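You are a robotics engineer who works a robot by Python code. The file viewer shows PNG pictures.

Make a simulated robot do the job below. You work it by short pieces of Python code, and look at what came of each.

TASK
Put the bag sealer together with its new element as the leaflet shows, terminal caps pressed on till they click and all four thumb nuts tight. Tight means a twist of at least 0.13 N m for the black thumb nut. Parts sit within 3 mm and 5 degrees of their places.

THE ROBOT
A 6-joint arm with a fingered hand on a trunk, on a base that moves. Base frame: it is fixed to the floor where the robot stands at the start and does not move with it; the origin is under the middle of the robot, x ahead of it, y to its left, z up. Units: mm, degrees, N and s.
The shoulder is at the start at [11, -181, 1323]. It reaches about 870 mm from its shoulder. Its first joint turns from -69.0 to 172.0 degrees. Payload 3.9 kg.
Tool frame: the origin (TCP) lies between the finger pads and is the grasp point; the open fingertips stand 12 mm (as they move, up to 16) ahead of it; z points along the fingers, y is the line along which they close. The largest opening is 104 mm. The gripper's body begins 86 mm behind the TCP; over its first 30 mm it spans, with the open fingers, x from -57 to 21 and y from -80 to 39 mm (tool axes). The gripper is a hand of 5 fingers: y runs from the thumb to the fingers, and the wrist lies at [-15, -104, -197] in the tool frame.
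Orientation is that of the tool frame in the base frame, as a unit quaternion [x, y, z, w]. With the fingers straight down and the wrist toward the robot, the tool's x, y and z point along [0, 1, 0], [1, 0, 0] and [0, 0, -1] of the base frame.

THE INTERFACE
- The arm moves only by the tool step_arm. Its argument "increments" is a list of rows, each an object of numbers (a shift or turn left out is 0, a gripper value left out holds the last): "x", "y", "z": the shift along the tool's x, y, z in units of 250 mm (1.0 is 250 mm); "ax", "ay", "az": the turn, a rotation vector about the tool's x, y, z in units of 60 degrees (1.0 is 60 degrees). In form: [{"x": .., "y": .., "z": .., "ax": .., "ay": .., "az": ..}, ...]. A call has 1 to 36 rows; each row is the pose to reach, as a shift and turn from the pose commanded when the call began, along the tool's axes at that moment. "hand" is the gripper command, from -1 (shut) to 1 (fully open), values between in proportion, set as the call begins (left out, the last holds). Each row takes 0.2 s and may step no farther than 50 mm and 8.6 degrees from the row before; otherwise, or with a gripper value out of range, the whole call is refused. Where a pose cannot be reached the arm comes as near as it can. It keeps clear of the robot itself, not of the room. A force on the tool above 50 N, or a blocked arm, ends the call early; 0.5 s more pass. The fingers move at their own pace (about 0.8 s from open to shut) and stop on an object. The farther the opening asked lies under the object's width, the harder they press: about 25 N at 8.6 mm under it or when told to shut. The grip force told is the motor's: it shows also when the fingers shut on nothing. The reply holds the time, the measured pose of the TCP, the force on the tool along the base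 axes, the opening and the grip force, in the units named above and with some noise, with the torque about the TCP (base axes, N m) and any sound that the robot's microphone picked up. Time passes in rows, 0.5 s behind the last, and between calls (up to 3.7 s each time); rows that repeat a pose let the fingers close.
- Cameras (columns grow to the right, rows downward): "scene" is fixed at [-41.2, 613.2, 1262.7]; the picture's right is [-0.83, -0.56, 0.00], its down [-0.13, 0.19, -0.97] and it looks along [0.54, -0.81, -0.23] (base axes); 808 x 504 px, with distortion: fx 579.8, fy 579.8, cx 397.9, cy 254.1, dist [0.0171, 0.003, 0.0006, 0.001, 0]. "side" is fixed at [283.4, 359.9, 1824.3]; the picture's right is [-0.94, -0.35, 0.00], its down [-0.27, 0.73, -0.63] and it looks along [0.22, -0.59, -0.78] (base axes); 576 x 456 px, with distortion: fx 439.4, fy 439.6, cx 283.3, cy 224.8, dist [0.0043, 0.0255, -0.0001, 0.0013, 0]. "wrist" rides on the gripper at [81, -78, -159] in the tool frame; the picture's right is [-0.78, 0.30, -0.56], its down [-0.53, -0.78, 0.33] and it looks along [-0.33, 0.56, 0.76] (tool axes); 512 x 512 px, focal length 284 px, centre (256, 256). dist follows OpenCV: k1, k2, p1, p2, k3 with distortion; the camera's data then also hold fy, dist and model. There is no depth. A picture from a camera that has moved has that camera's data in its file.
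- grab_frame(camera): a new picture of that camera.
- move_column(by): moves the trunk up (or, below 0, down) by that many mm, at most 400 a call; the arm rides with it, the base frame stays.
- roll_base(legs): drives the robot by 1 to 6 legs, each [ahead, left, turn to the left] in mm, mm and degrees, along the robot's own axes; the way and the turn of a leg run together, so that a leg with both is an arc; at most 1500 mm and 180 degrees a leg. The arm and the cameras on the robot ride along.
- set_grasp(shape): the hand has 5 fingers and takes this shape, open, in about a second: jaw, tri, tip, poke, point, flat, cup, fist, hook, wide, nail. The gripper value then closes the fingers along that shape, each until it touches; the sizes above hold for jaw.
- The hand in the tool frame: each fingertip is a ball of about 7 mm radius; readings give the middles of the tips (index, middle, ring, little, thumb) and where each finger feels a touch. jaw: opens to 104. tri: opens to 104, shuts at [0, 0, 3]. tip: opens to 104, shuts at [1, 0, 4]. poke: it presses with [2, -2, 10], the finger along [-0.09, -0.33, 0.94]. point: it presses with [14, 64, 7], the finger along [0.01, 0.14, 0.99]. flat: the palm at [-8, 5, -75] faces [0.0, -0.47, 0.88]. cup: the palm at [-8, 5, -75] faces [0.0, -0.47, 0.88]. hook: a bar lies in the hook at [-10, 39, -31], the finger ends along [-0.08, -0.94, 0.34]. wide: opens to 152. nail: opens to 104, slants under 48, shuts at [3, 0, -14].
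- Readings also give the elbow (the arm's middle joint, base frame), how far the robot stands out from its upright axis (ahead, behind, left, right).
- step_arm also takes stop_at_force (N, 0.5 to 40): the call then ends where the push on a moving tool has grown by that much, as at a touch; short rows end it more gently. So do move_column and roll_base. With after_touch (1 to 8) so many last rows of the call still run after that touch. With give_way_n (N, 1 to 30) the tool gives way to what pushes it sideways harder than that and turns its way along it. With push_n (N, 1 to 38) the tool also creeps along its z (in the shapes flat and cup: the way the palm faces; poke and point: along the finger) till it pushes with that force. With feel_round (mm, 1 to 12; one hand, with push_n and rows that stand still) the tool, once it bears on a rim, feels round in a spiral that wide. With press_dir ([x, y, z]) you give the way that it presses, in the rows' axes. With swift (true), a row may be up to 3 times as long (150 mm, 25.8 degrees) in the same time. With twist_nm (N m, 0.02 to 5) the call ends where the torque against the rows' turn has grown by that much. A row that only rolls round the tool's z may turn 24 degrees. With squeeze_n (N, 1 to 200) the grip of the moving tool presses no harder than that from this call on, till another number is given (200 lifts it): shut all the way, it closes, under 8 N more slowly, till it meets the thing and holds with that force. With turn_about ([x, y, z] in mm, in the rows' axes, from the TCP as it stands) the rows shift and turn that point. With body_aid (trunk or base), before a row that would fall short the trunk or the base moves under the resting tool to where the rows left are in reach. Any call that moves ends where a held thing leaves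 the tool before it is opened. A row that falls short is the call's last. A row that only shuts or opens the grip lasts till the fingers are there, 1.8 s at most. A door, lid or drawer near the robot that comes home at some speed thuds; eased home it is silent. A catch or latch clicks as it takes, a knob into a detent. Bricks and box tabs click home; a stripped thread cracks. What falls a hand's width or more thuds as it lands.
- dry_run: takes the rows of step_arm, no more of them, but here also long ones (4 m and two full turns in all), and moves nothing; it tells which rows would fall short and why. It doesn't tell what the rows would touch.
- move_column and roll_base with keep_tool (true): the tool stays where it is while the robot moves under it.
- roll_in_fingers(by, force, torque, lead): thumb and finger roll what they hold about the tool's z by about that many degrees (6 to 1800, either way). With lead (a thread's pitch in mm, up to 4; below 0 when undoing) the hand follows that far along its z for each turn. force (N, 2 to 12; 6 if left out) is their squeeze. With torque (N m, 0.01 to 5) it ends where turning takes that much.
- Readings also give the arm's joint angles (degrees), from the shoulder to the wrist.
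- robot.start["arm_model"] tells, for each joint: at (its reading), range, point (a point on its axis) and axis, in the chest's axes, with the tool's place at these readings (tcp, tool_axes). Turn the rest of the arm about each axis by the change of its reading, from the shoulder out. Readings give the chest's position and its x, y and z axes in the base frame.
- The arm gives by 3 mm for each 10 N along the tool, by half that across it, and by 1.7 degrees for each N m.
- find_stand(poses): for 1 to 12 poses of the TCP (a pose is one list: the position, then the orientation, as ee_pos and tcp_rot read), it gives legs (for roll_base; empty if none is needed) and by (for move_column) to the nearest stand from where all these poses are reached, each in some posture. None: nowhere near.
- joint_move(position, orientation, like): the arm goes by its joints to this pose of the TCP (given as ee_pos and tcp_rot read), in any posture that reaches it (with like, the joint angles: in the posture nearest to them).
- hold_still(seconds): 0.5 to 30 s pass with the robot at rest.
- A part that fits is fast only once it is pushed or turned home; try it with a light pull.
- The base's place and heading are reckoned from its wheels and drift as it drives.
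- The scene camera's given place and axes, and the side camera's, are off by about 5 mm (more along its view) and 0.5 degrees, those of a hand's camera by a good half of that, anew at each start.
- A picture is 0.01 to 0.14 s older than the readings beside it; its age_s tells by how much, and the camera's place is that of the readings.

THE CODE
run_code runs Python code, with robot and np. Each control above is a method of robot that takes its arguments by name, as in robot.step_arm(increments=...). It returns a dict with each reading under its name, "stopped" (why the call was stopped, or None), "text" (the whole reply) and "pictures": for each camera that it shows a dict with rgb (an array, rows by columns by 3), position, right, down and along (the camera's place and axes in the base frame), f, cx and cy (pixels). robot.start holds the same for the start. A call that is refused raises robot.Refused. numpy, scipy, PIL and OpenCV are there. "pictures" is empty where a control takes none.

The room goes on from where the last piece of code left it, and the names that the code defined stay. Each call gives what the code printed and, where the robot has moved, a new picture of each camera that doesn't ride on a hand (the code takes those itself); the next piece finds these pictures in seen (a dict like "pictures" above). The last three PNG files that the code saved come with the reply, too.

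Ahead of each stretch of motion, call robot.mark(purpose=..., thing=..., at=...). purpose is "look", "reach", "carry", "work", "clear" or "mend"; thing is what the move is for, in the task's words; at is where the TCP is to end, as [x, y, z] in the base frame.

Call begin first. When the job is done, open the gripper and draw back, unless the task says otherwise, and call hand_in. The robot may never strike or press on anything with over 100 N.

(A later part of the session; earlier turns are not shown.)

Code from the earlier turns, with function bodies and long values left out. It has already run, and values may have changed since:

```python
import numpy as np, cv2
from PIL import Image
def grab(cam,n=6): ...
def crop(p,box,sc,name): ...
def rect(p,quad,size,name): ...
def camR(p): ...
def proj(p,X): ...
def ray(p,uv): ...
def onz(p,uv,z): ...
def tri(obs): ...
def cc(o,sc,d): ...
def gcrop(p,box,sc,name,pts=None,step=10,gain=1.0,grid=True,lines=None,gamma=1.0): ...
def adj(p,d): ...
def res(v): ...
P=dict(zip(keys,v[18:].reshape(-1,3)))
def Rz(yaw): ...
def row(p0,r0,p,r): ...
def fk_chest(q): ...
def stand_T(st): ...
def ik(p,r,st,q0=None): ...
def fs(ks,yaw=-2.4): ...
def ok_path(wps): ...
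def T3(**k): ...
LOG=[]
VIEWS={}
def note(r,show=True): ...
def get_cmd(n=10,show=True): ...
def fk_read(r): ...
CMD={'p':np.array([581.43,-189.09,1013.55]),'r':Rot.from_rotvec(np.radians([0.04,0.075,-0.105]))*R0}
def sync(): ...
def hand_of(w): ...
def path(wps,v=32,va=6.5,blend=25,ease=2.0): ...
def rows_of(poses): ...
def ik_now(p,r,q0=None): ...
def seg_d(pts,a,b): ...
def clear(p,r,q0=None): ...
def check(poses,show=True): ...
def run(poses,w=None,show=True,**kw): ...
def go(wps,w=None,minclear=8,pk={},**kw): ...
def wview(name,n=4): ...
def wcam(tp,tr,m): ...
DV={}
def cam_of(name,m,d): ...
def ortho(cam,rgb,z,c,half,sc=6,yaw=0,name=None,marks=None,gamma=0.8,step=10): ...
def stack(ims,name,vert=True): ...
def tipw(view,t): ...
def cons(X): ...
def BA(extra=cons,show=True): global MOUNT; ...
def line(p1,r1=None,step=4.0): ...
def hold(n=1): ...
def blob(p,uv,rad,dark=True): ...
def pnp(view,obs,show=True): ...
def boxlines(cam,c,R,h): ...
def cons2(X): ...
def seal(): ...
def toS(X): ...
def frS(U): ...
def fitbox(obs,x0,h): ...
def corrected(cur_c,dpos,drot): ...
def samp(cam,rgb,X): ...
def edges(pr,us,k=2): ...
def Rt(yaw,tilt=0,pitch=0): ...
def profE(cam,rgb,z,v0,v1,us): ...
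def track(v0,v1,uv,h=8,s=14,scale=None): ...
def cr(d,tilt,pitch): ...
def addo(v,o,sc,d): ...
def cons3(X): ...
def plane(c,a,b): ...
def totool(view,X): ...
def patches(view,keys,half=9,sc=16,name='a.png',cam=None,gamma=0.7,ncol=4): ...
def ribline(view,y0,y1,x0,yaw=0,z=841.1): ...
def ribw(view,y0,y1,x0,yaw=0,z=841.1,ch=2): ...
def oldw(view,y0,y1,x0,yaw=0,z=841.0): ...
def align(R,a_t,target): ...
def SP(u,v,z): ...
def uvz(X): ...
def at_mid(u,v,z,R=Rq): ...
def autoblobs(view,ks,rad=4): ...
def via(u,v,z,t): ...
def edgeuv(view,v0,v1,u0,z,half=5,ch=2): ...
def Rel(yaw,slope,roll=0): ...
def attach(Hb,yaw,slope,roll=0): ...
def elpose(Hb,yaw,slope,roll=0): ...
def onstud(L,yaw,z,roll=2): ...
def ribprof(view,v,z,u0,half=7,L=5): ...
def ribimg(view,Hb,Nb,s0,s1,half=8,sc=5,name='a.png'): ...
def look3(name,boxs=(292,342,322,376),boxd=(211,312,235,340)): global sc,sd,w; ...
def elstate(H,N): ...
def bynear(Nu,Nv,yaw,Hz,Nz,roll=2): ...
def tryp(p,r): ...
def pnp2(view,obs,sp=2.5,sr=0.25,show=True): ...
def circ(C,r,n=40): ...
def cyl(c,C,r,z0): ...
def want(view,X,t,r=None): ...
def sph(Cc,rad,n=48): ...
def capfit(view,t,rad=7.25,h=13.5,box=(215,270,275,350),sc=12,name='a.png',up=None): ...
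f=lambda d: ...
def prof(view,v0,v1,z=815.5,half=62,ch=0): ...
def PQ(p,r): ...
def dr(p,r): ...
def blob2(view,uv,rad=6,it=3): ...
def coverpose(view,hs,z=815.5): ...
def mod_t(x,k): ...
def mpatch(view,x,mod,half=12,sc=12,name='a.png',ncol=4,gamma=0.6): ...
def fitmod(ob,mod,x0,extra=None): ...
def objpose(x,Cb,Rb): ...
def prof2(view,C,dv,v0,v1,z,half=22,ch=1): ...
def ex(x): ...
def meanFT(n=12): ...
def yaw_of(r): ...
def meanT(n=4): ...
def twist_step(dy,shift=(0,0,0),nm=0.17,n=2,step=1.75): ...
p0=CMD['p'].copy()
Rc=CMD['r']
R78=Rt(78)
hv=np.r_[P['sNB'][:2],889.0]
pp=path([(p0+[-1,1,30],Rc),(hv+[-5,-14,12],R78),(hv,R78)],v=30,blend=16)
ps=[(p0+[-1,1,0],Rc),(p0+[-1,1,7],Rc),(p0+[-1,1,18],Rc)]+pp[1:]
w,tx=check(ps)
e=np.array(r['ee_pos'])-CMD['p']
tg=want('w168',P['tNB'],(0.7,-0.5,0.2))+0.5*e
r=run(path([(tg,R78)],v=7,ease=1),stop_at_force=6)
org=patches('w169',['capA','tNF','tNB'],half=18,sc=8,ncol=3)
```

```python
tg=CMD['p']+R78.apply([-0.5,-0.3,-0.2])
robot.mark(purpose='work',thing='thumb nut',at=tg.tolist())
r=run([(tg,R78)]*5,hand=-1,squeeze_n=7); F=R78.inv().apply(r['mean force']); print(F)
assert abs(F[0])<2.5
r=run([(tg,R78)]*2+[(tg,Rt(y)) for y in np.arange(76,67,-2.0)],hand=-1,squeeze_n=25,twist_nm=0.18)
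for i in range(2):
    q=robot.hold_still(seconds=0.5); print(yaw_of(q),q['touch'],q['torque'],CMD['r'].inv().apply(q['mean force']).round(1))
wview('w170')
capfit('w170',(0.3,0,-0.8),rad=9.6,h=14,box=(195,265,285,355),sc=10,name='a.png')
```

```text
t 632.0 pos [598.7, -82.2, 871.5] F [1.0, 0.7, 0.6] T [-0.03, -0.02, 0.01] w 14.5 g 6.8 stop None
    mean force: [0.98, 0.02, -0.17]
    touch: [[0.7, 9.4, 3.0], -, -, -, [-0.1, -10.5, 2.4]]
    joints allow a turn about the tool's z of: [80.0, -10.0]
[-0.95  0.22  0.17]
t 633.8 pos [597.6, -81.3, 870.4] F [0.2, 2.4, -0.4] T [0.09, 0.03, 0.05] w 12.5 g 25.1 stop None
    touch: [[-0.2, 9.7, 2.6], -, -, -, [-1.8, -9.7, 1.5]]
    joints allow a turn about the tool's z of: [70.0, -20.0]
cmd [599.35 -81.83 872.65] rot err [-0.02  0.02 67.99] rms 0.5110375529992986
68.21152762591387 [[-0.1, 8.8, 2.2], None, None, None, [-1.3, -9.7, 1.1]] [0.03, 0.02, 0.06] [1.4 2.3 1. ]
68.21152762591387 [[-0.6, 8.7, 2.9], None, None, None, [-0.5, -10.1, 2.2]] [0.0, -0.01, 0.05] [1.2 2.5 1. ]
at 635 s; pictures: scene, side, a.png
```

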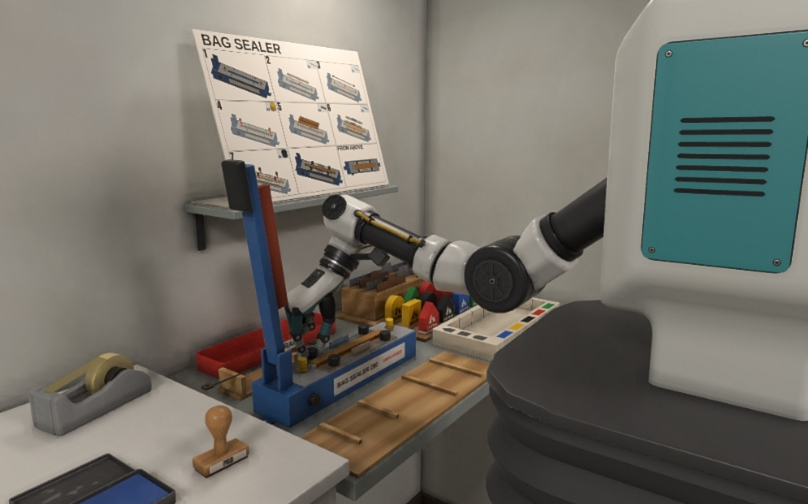

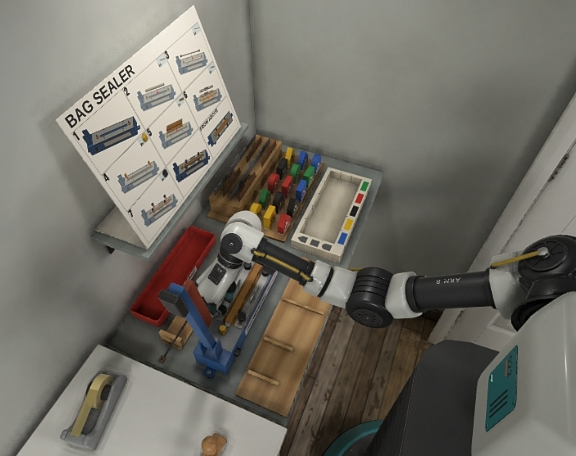

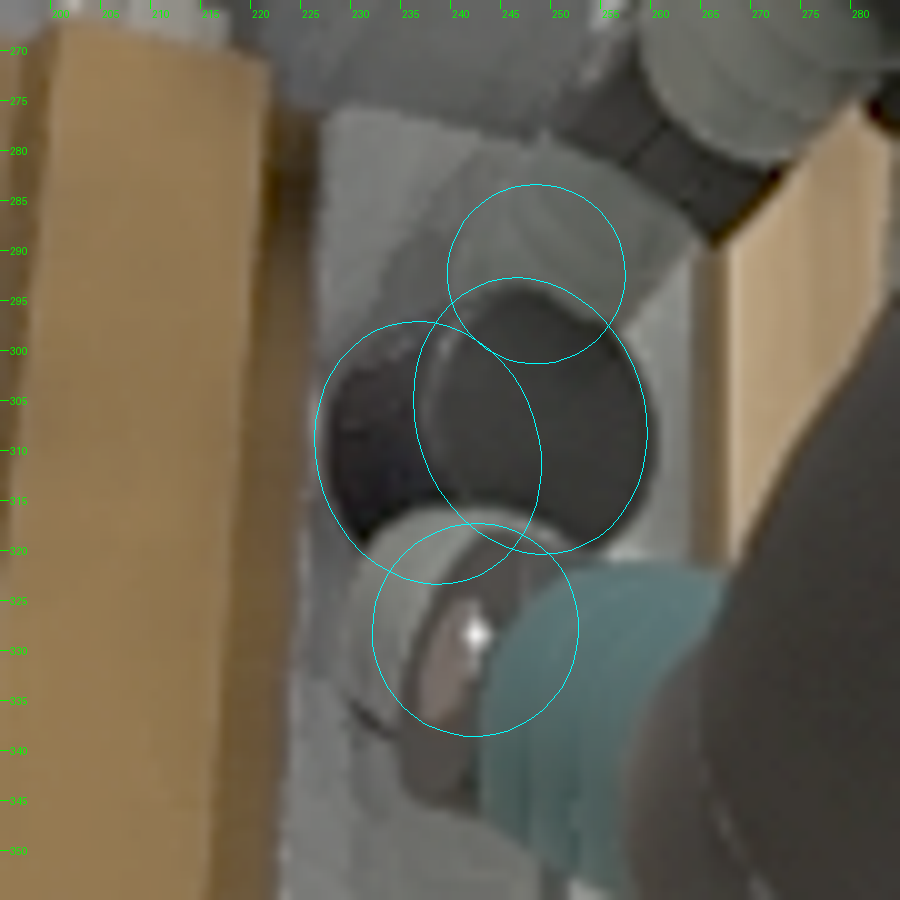

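```python
twist_step(12,shift=(-0.2,0.3,-0.2),nm=0.12,n=3)
wview('w171')
capfit('w171',(0.3,0,-0.8),rad=9.6,h=14,box=(195,265,285,355),sc=10,name='a.png')
```

```text
t 636.7 pos [598.5, -80.9, 869.1] F [-2.4, 0.9, -1.3] T [0.05, -0.01, 0.15] w 12.0 g 25.3 stop None
    touch: [[0.3, 9.1, 3.5], -, -, -, [0.2, -10.3, 2.1]]
    joints allow a turn about the tool's z of: [50.0, -30.0]
cmd [599.76 -81.47 872.61] rot err [ 0.02 -0.05 55.99] rms 0.482112511011014
touch [0.6 9.2 3.2] [  0.6 -10.4   1.8]
yaw 56.4 Tz [0.15 0.14 0.15 0.16] [ 0.05 -0.01  0.15] Ftool [ 1.8 -0.5  0.4] [1.1, 13.5, 4.1] [-0.5, -15.4, 2.9]
at 638 s; pictures: scene, side, a.png
```

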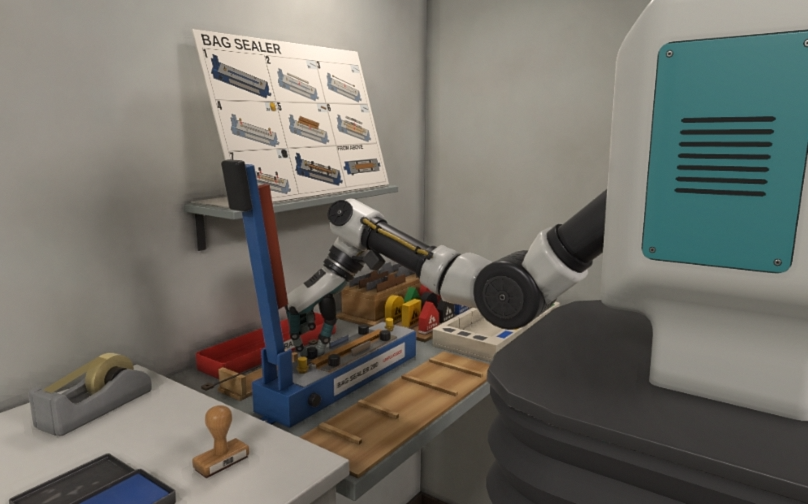

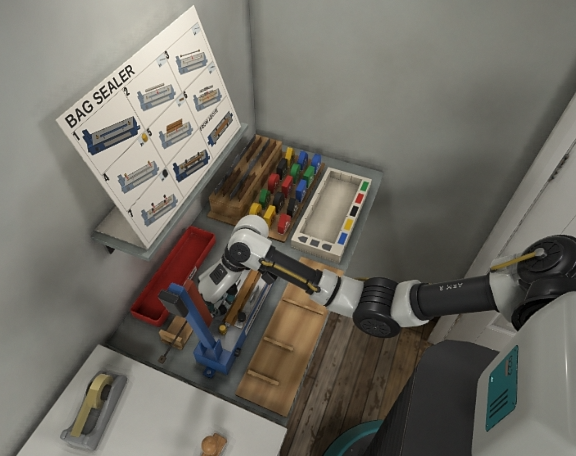

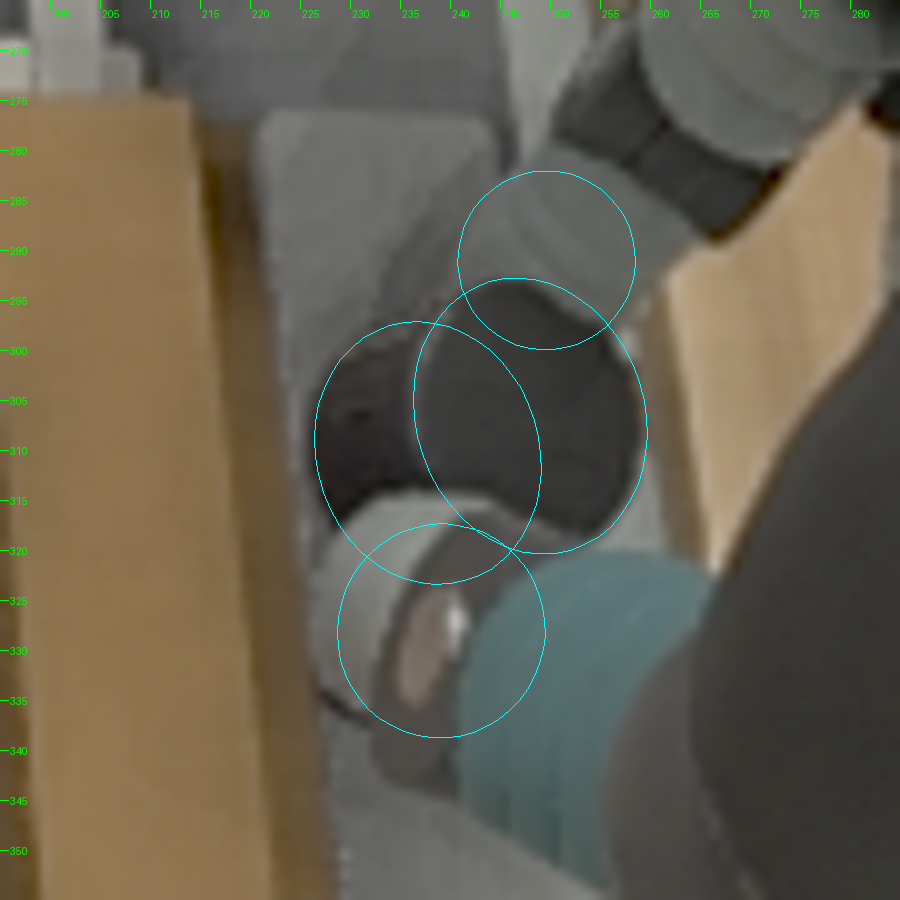

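```python
twist_step(5,shift=(0.2,0,0),nm=0.06,n=3)
wview('w172')
capfit('w172',(0.3,0,-0.8),rad=9.6,h=14,box=(195,265,285,355),sc=10,name='a.png')
```

```text
t 639.1 pos [598.6, -80.9, 869.2] F [-0.2, -2.5, -0.7] T [-0.01, -0.04, 0.14] w 12.2 g 25.1 stop None
    touch: [[-0.4, 9.0, 2.7], -, -, -, [0.9, -10.1, 2.6]]
    joints allow a turn about the tool's z of: [50.0, -40.0]
cmd [599.47 -81.43 872.71] rot err [-0.03  0.05 50.99] rms 0.4808197256850182
touch [0.3 8.8 2.4] [  1.  -10.1   2.2]
yaw 51.6 Tz [0.14 0.16 0.14 0.13] [ 0.03 -0.03  0.14] Ftool [-1.4 -2.4  0.6] [0.8, 11.7, 4.0] [-0.4, -14.5, 3.2]
at 641 s; pictures: scene, side, a.png
```

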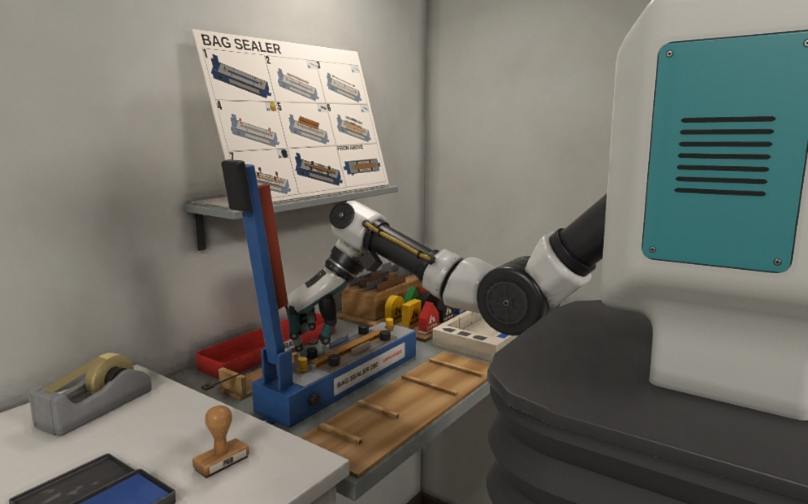

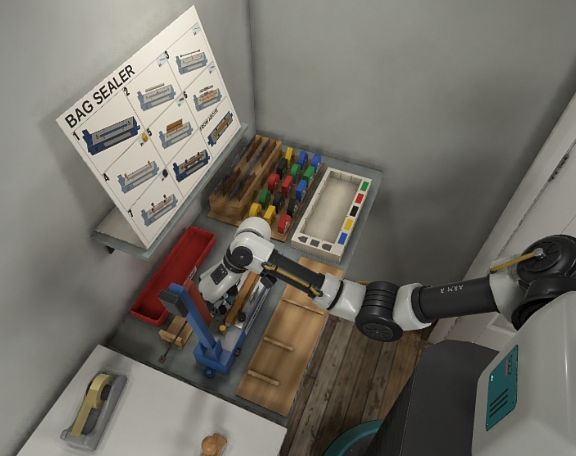

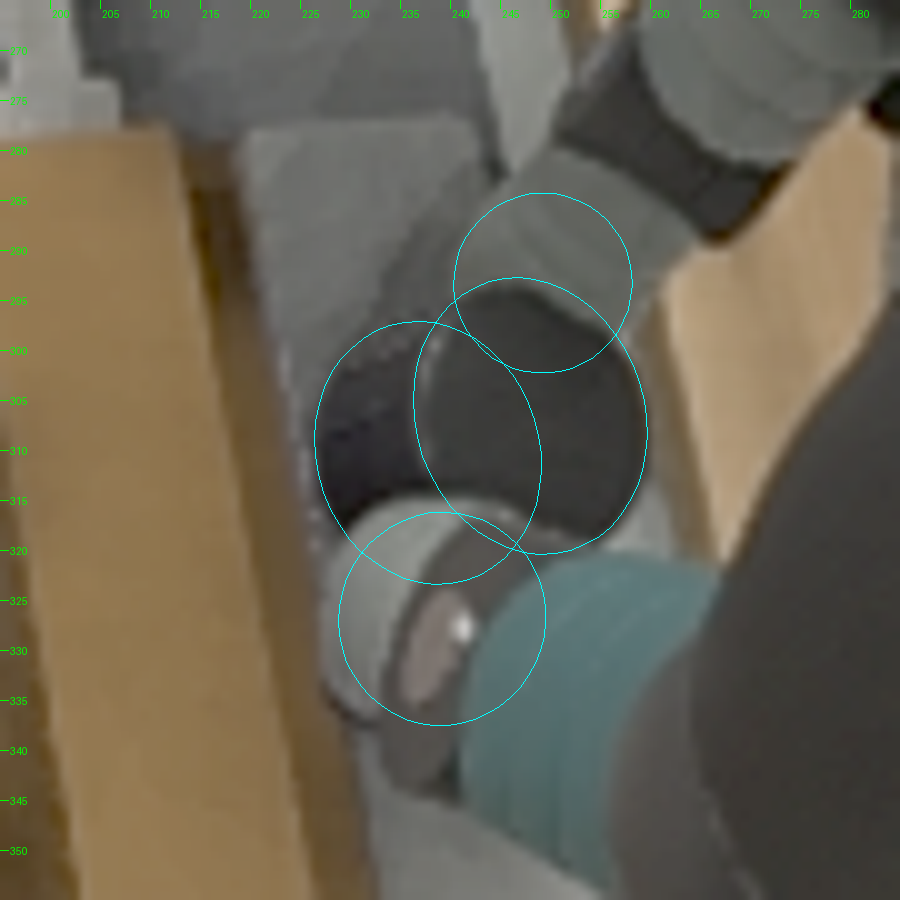

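```python
wview('w173',n=24)
ims=[]
for v in ('w169','w170','w171','w172','w173'):
    a=VIEWS[v]['rgb'].astype(float).mean(2)[292:326,222:246]; a=np.clip((a-8)/(55-8),0,1)*255
    ims.append(np.array(Image.fromarray(a.astype(np.uint8)).resize((24*11,34*11),Image.BICUBIC)))
Image.fromarray(np.hstack(ims)).save('a.png')
from scipy.ndimage import map_coordinates
import matplotlib
```

```text
Traceback (most recent call last):
  File "code326", line 8, in <module>
    import matplotlib
ModuleNotFoundError: No module named 'matplotlib'
at 641 s; pictures: a.png
```

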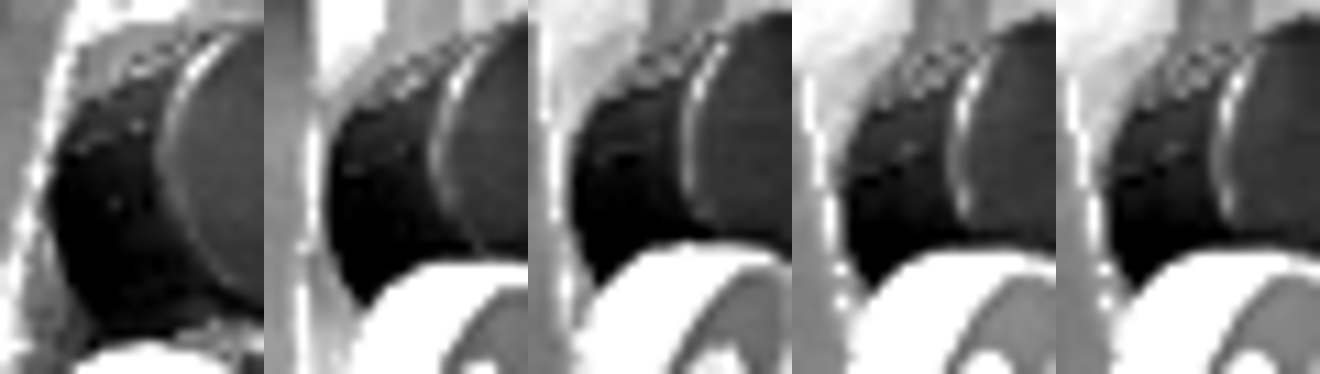

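```python
twist_step(5,shift=(-0.4,-0.5,0.1),nm=0.06,n=3)
wview('w174')
capfit('w174',(0.3,0,-0.8),rad=9.6,h=14,box=(195,265,285,355),sc=10,name='a.png')
```

```text
t 641.5 pos [598.8, -81.1, 869.3] F [-1.3, -0.3, -1.9] T [0.04, 0.0, 0.19] w 12.2 g 24.8 stop None
    touch: [[0.6, 8.5, 3.0], -, -, -, [0.0, -10.1, 2.4]]
    joints allow a turn about the tool's z of: [40.0, -40.0]
cmd [599.4  -82.02 872.72] rot err [ 0.03 -0.02 46.01] rms 0.47323303308222514
touch [0.  8.7 2.8] [ 0.6 -9.7  2. ]
yaw 46.3 Tz [0.19 0.2  0.17 0.22] [ 0.04 -0.01  0.2 ] Ftool [ 1.5 -1.6  2.6] [0.8, 11.7, 4.0] [-0.4, -14.5, 3.2]
at 643 s; pictures: scene, side, a.png
```

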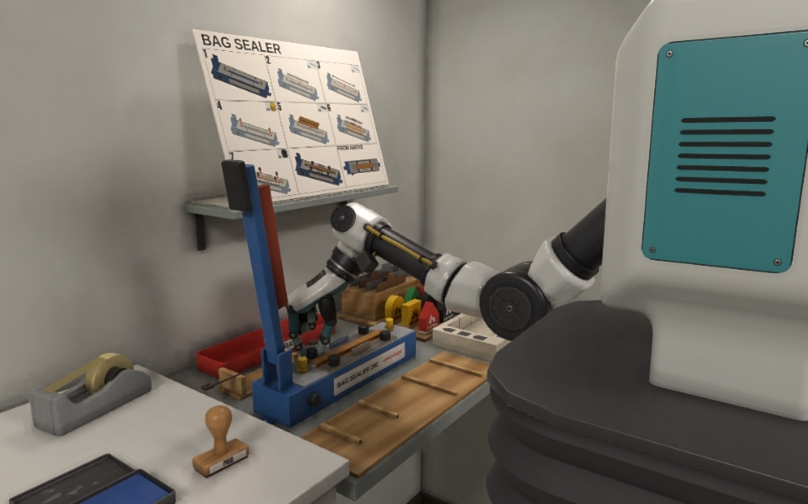

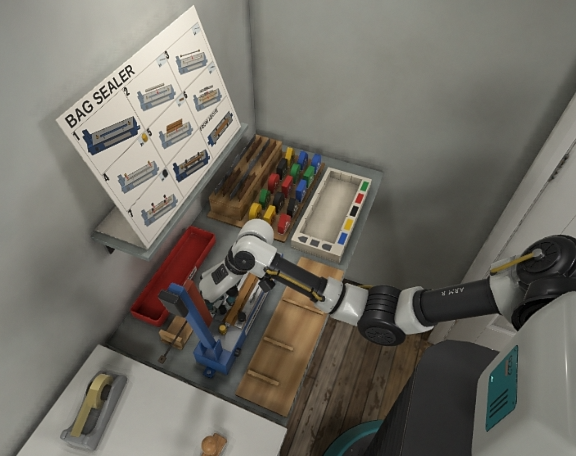

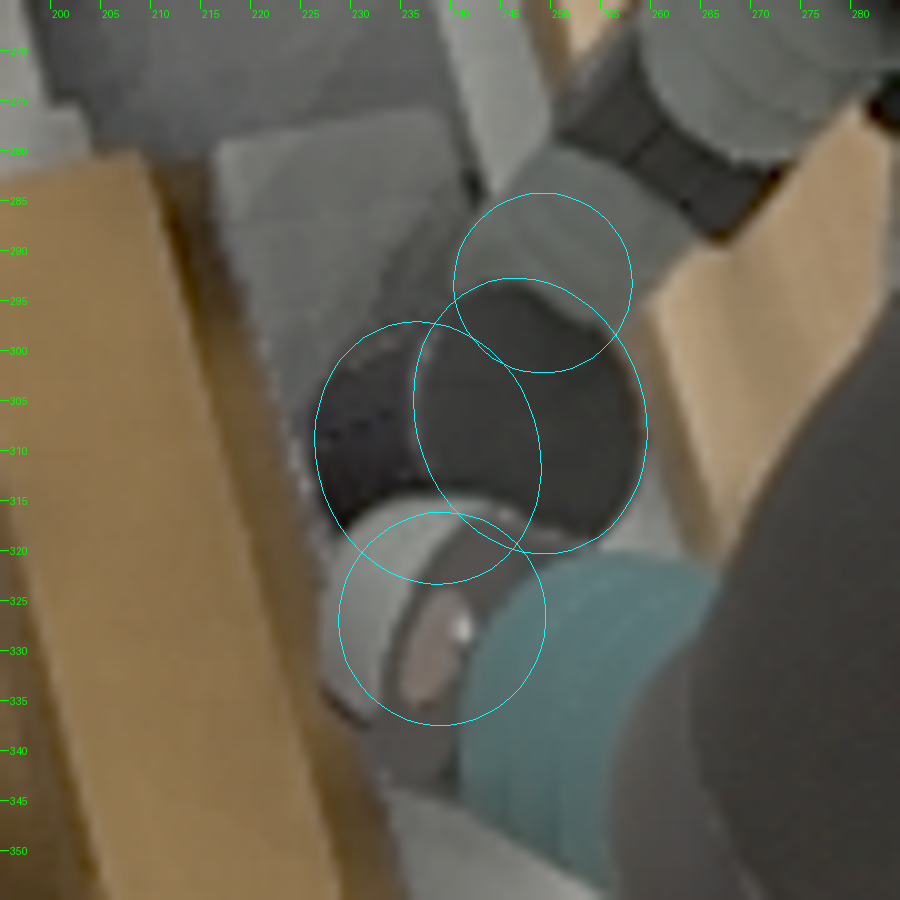

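```python
p0=CMD['p'].copy(); Rc=CMD['r']; mid=np.array([555,-135,935.]); end=np.array([430,-190,965.]); R55=Rt(55)
pp=path([(p0+[-1,0,34],Rc),(mid,Rt(52))],v=30,blend=16)
ps=[(p0+[-0.5,0.3,0.5],Rc),(p0+[-0.5,0.3,7],Rc),(p0+[-0.5,0.3,18],Rc)]+pp[1:]; w,tx=check(ps); print(np.array([p for p,r in ps]).round(0))
assert 'every row' in tx and min(v[1] for v in w.values())>15
robot.mark(purpose='clear',thing='bag sealer',at=end.tolist())
r=run(ps,w=22)
wview('w175',n=8)
ps=path([(end,R55)],v=34); w,tx=check(ps); assert 'every row' in tx
r=run(ps,hand=1,squeeze_n=200)
wview('w176',n=8)
Image.fromarray(VIEWS['w175']['rgb']).resize((1024,1024),Image.BICUBIC).save('a.png')
Image.fromarray(VIEWS['w176']['rgb']).resize((1024,1024),Image.BICUBIC).save('b.png')
sc=grab('scene',12); gcrop(sc,(190,20,450,440),3,'c.png',gamma=0.85,grid=False)
```

```text
8 rows {'lever': ('kn', 42), 'shelf': ('hand', 96)} q [ 34.   8.   0.  91.  37. -98. -42.] elbow [ 218. -167. 1013.] every row is in reach
[[ 599.  -82.  873.]
 [ 599.  -82.  880.]
 [ 599.  -82.  891.]
 [ 597.  -84.  902.]
 [ 584.  -99.  916.]
 [ 568. -119.  926.]
 [ 559. -131.  933.]
 [ 555. -135.  935.]]
t 646.2 pos [555.9, -134.4, 934.3] F [0.8, 0.0, 0.9] T [-0.02, 0.02, -0.04] w 22.0 g 0.0 stop None
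    joints allow a turn about the tool's z of: [70.0, -40.0]
7 rows {'lever': ('kn', 92), 'shelf': ('kn', 112)} q [ 14.  34.   0. 121.  63. -95. -27.] elbow [ 105. -304. 1012.] every row is in reach
t 648.2 pos [429.4, -187.9, 966.7] F [0.2, -0.1, 0.8] T [0.02, -0.02, -0.01] w 98.3 g 0.1 stop None
    joints allow a turn about the tool's z of: [80.0, -30.0]
at 648 s; pictures: scene, side, a.png, b.png, c.png
```

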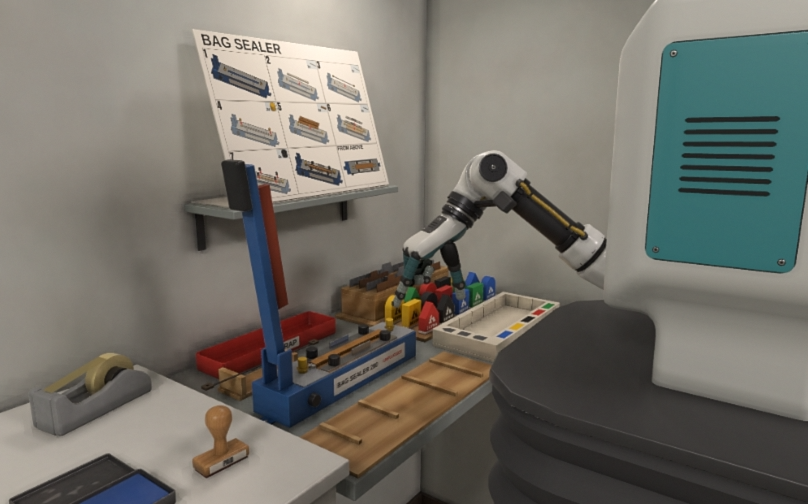

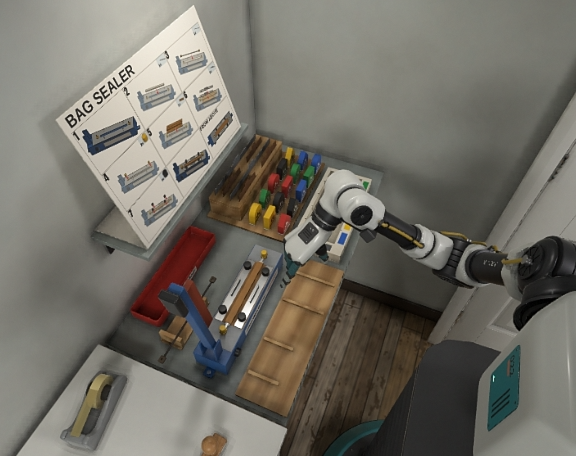

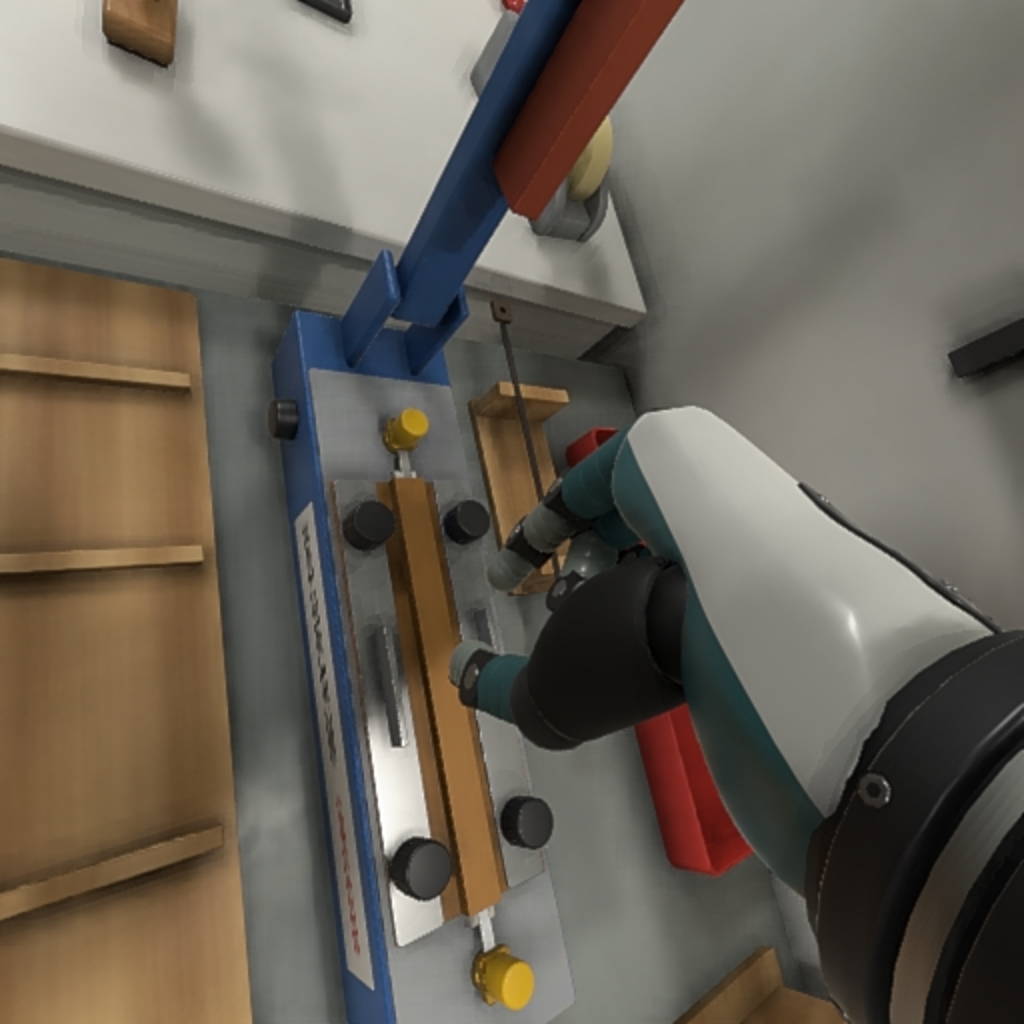

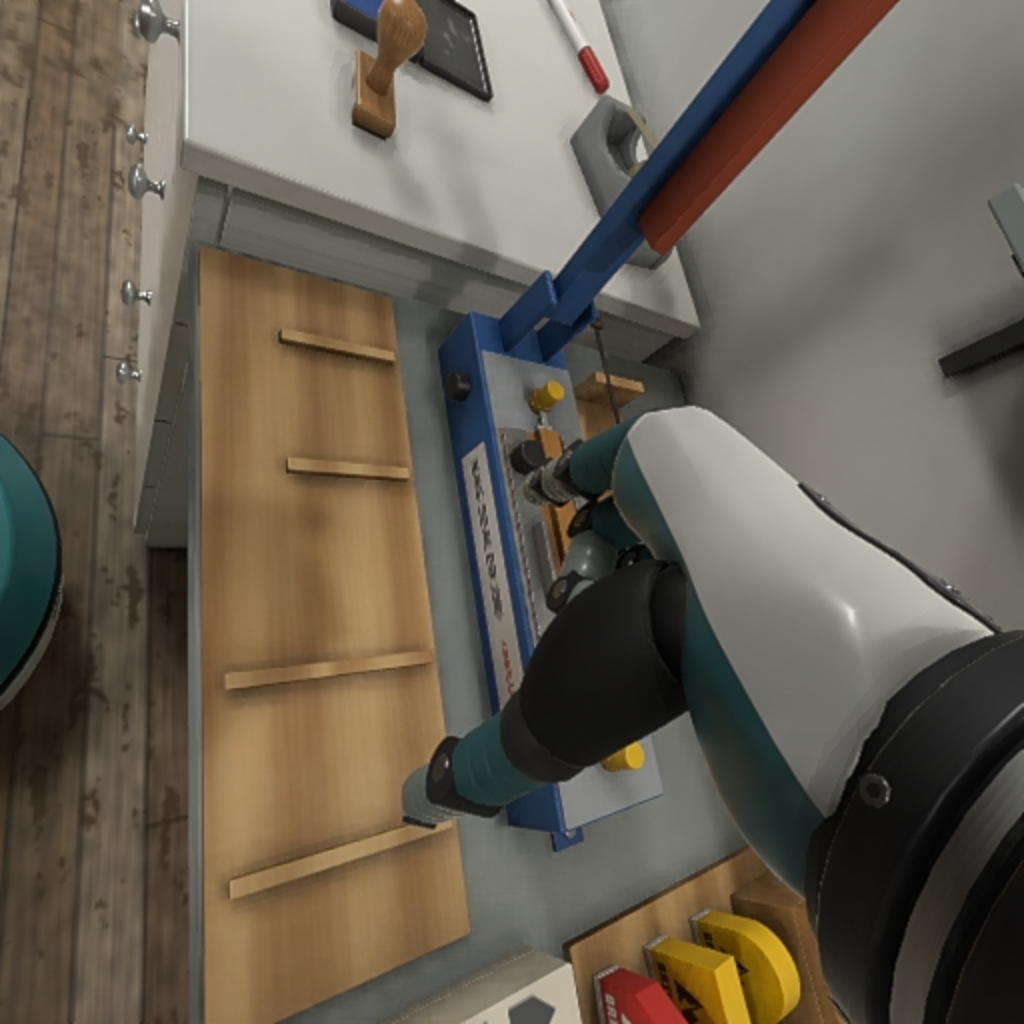

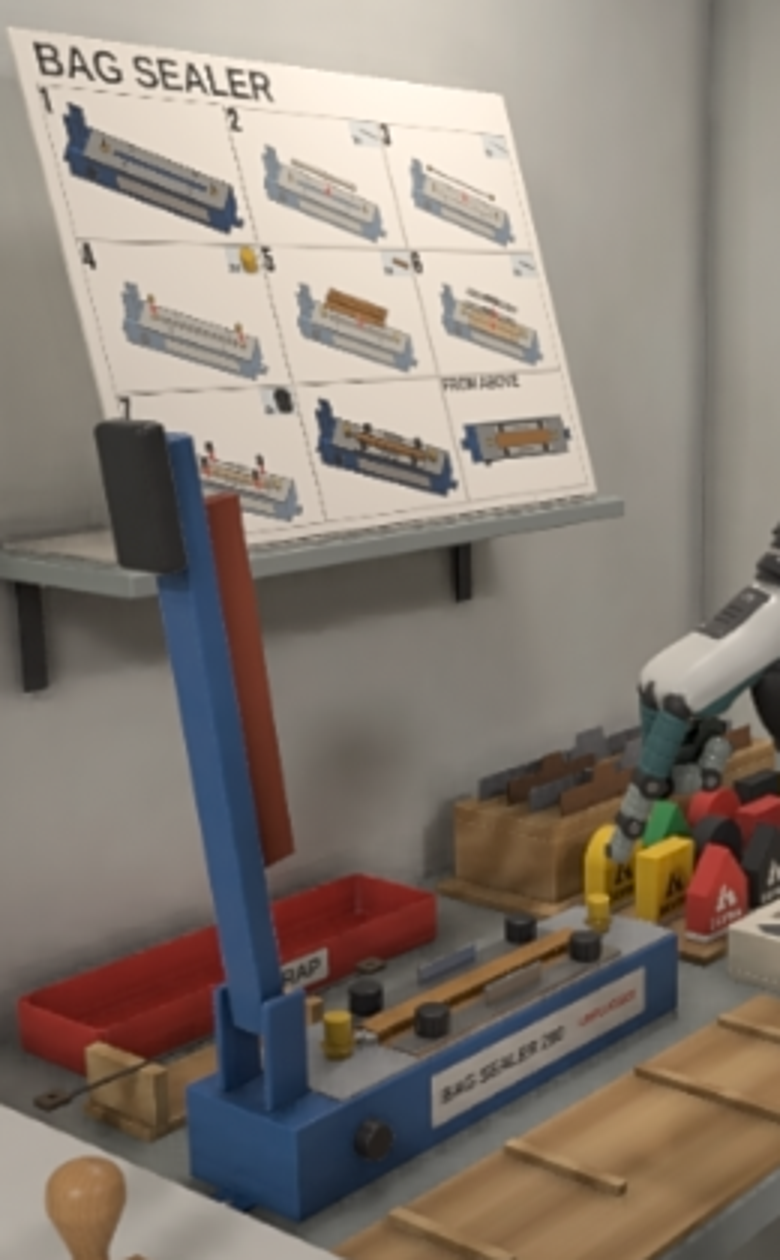

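```python
c=pnp2('w175',{'capA':(205.8,211.6),'capB':(258.2,493.2),'tNF':(186.0,261.0),'tNB':(236.0,259.6),'tFF':(213.6,434.6),'tFB':(267.0,411.0)})
L=[]
for k in ('tNF','tNB','tFF','tFB'): L+=cyl(c,P[k],9.6,859.3)
for k in ('capA','capB'): L+=cyl(c,P[k],7.25,866)
gcrop(VIEWS['w175'],(140,190,310,512),3.6,'a.png',lines=L,gamma=0.7,grid=False)
print([(q.get('time_s'),l) for q in LOG for l in q['text'].split('\n') if any(s in l.lower() for s in ('sound','crack','thud','snap','click','heard'))])
```

```text
w175 [ 0.38 -0.96  1.47  0.34  0.07 -0.18] {'capA': [0.6, -0.2], 'capB': [0.5, -0.5], 'tNF': [0.2, 0.1], 'tNB': [-0.4, -0.1], 'tFF': [-0.3, 0.3], 'tFB': [-0.3, 0.5]}
[(179.9, 'heard: snap'), (185.9, 'heard: snap')]
at 648 s; pictures: a.png
```

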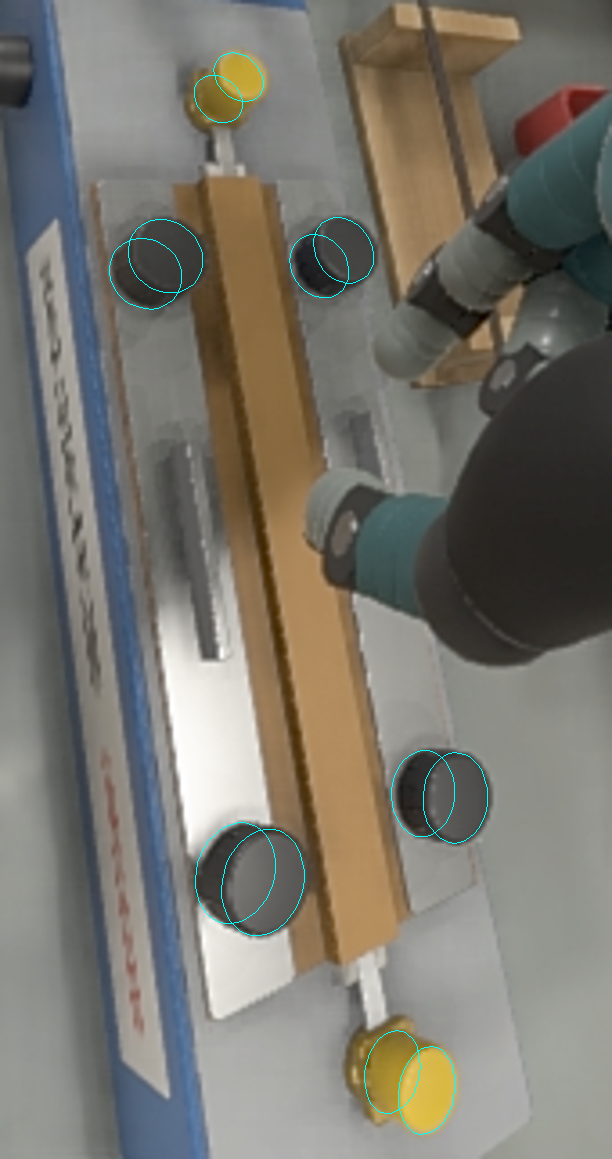

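Request:
hand_in()

```text
Handed in.
```

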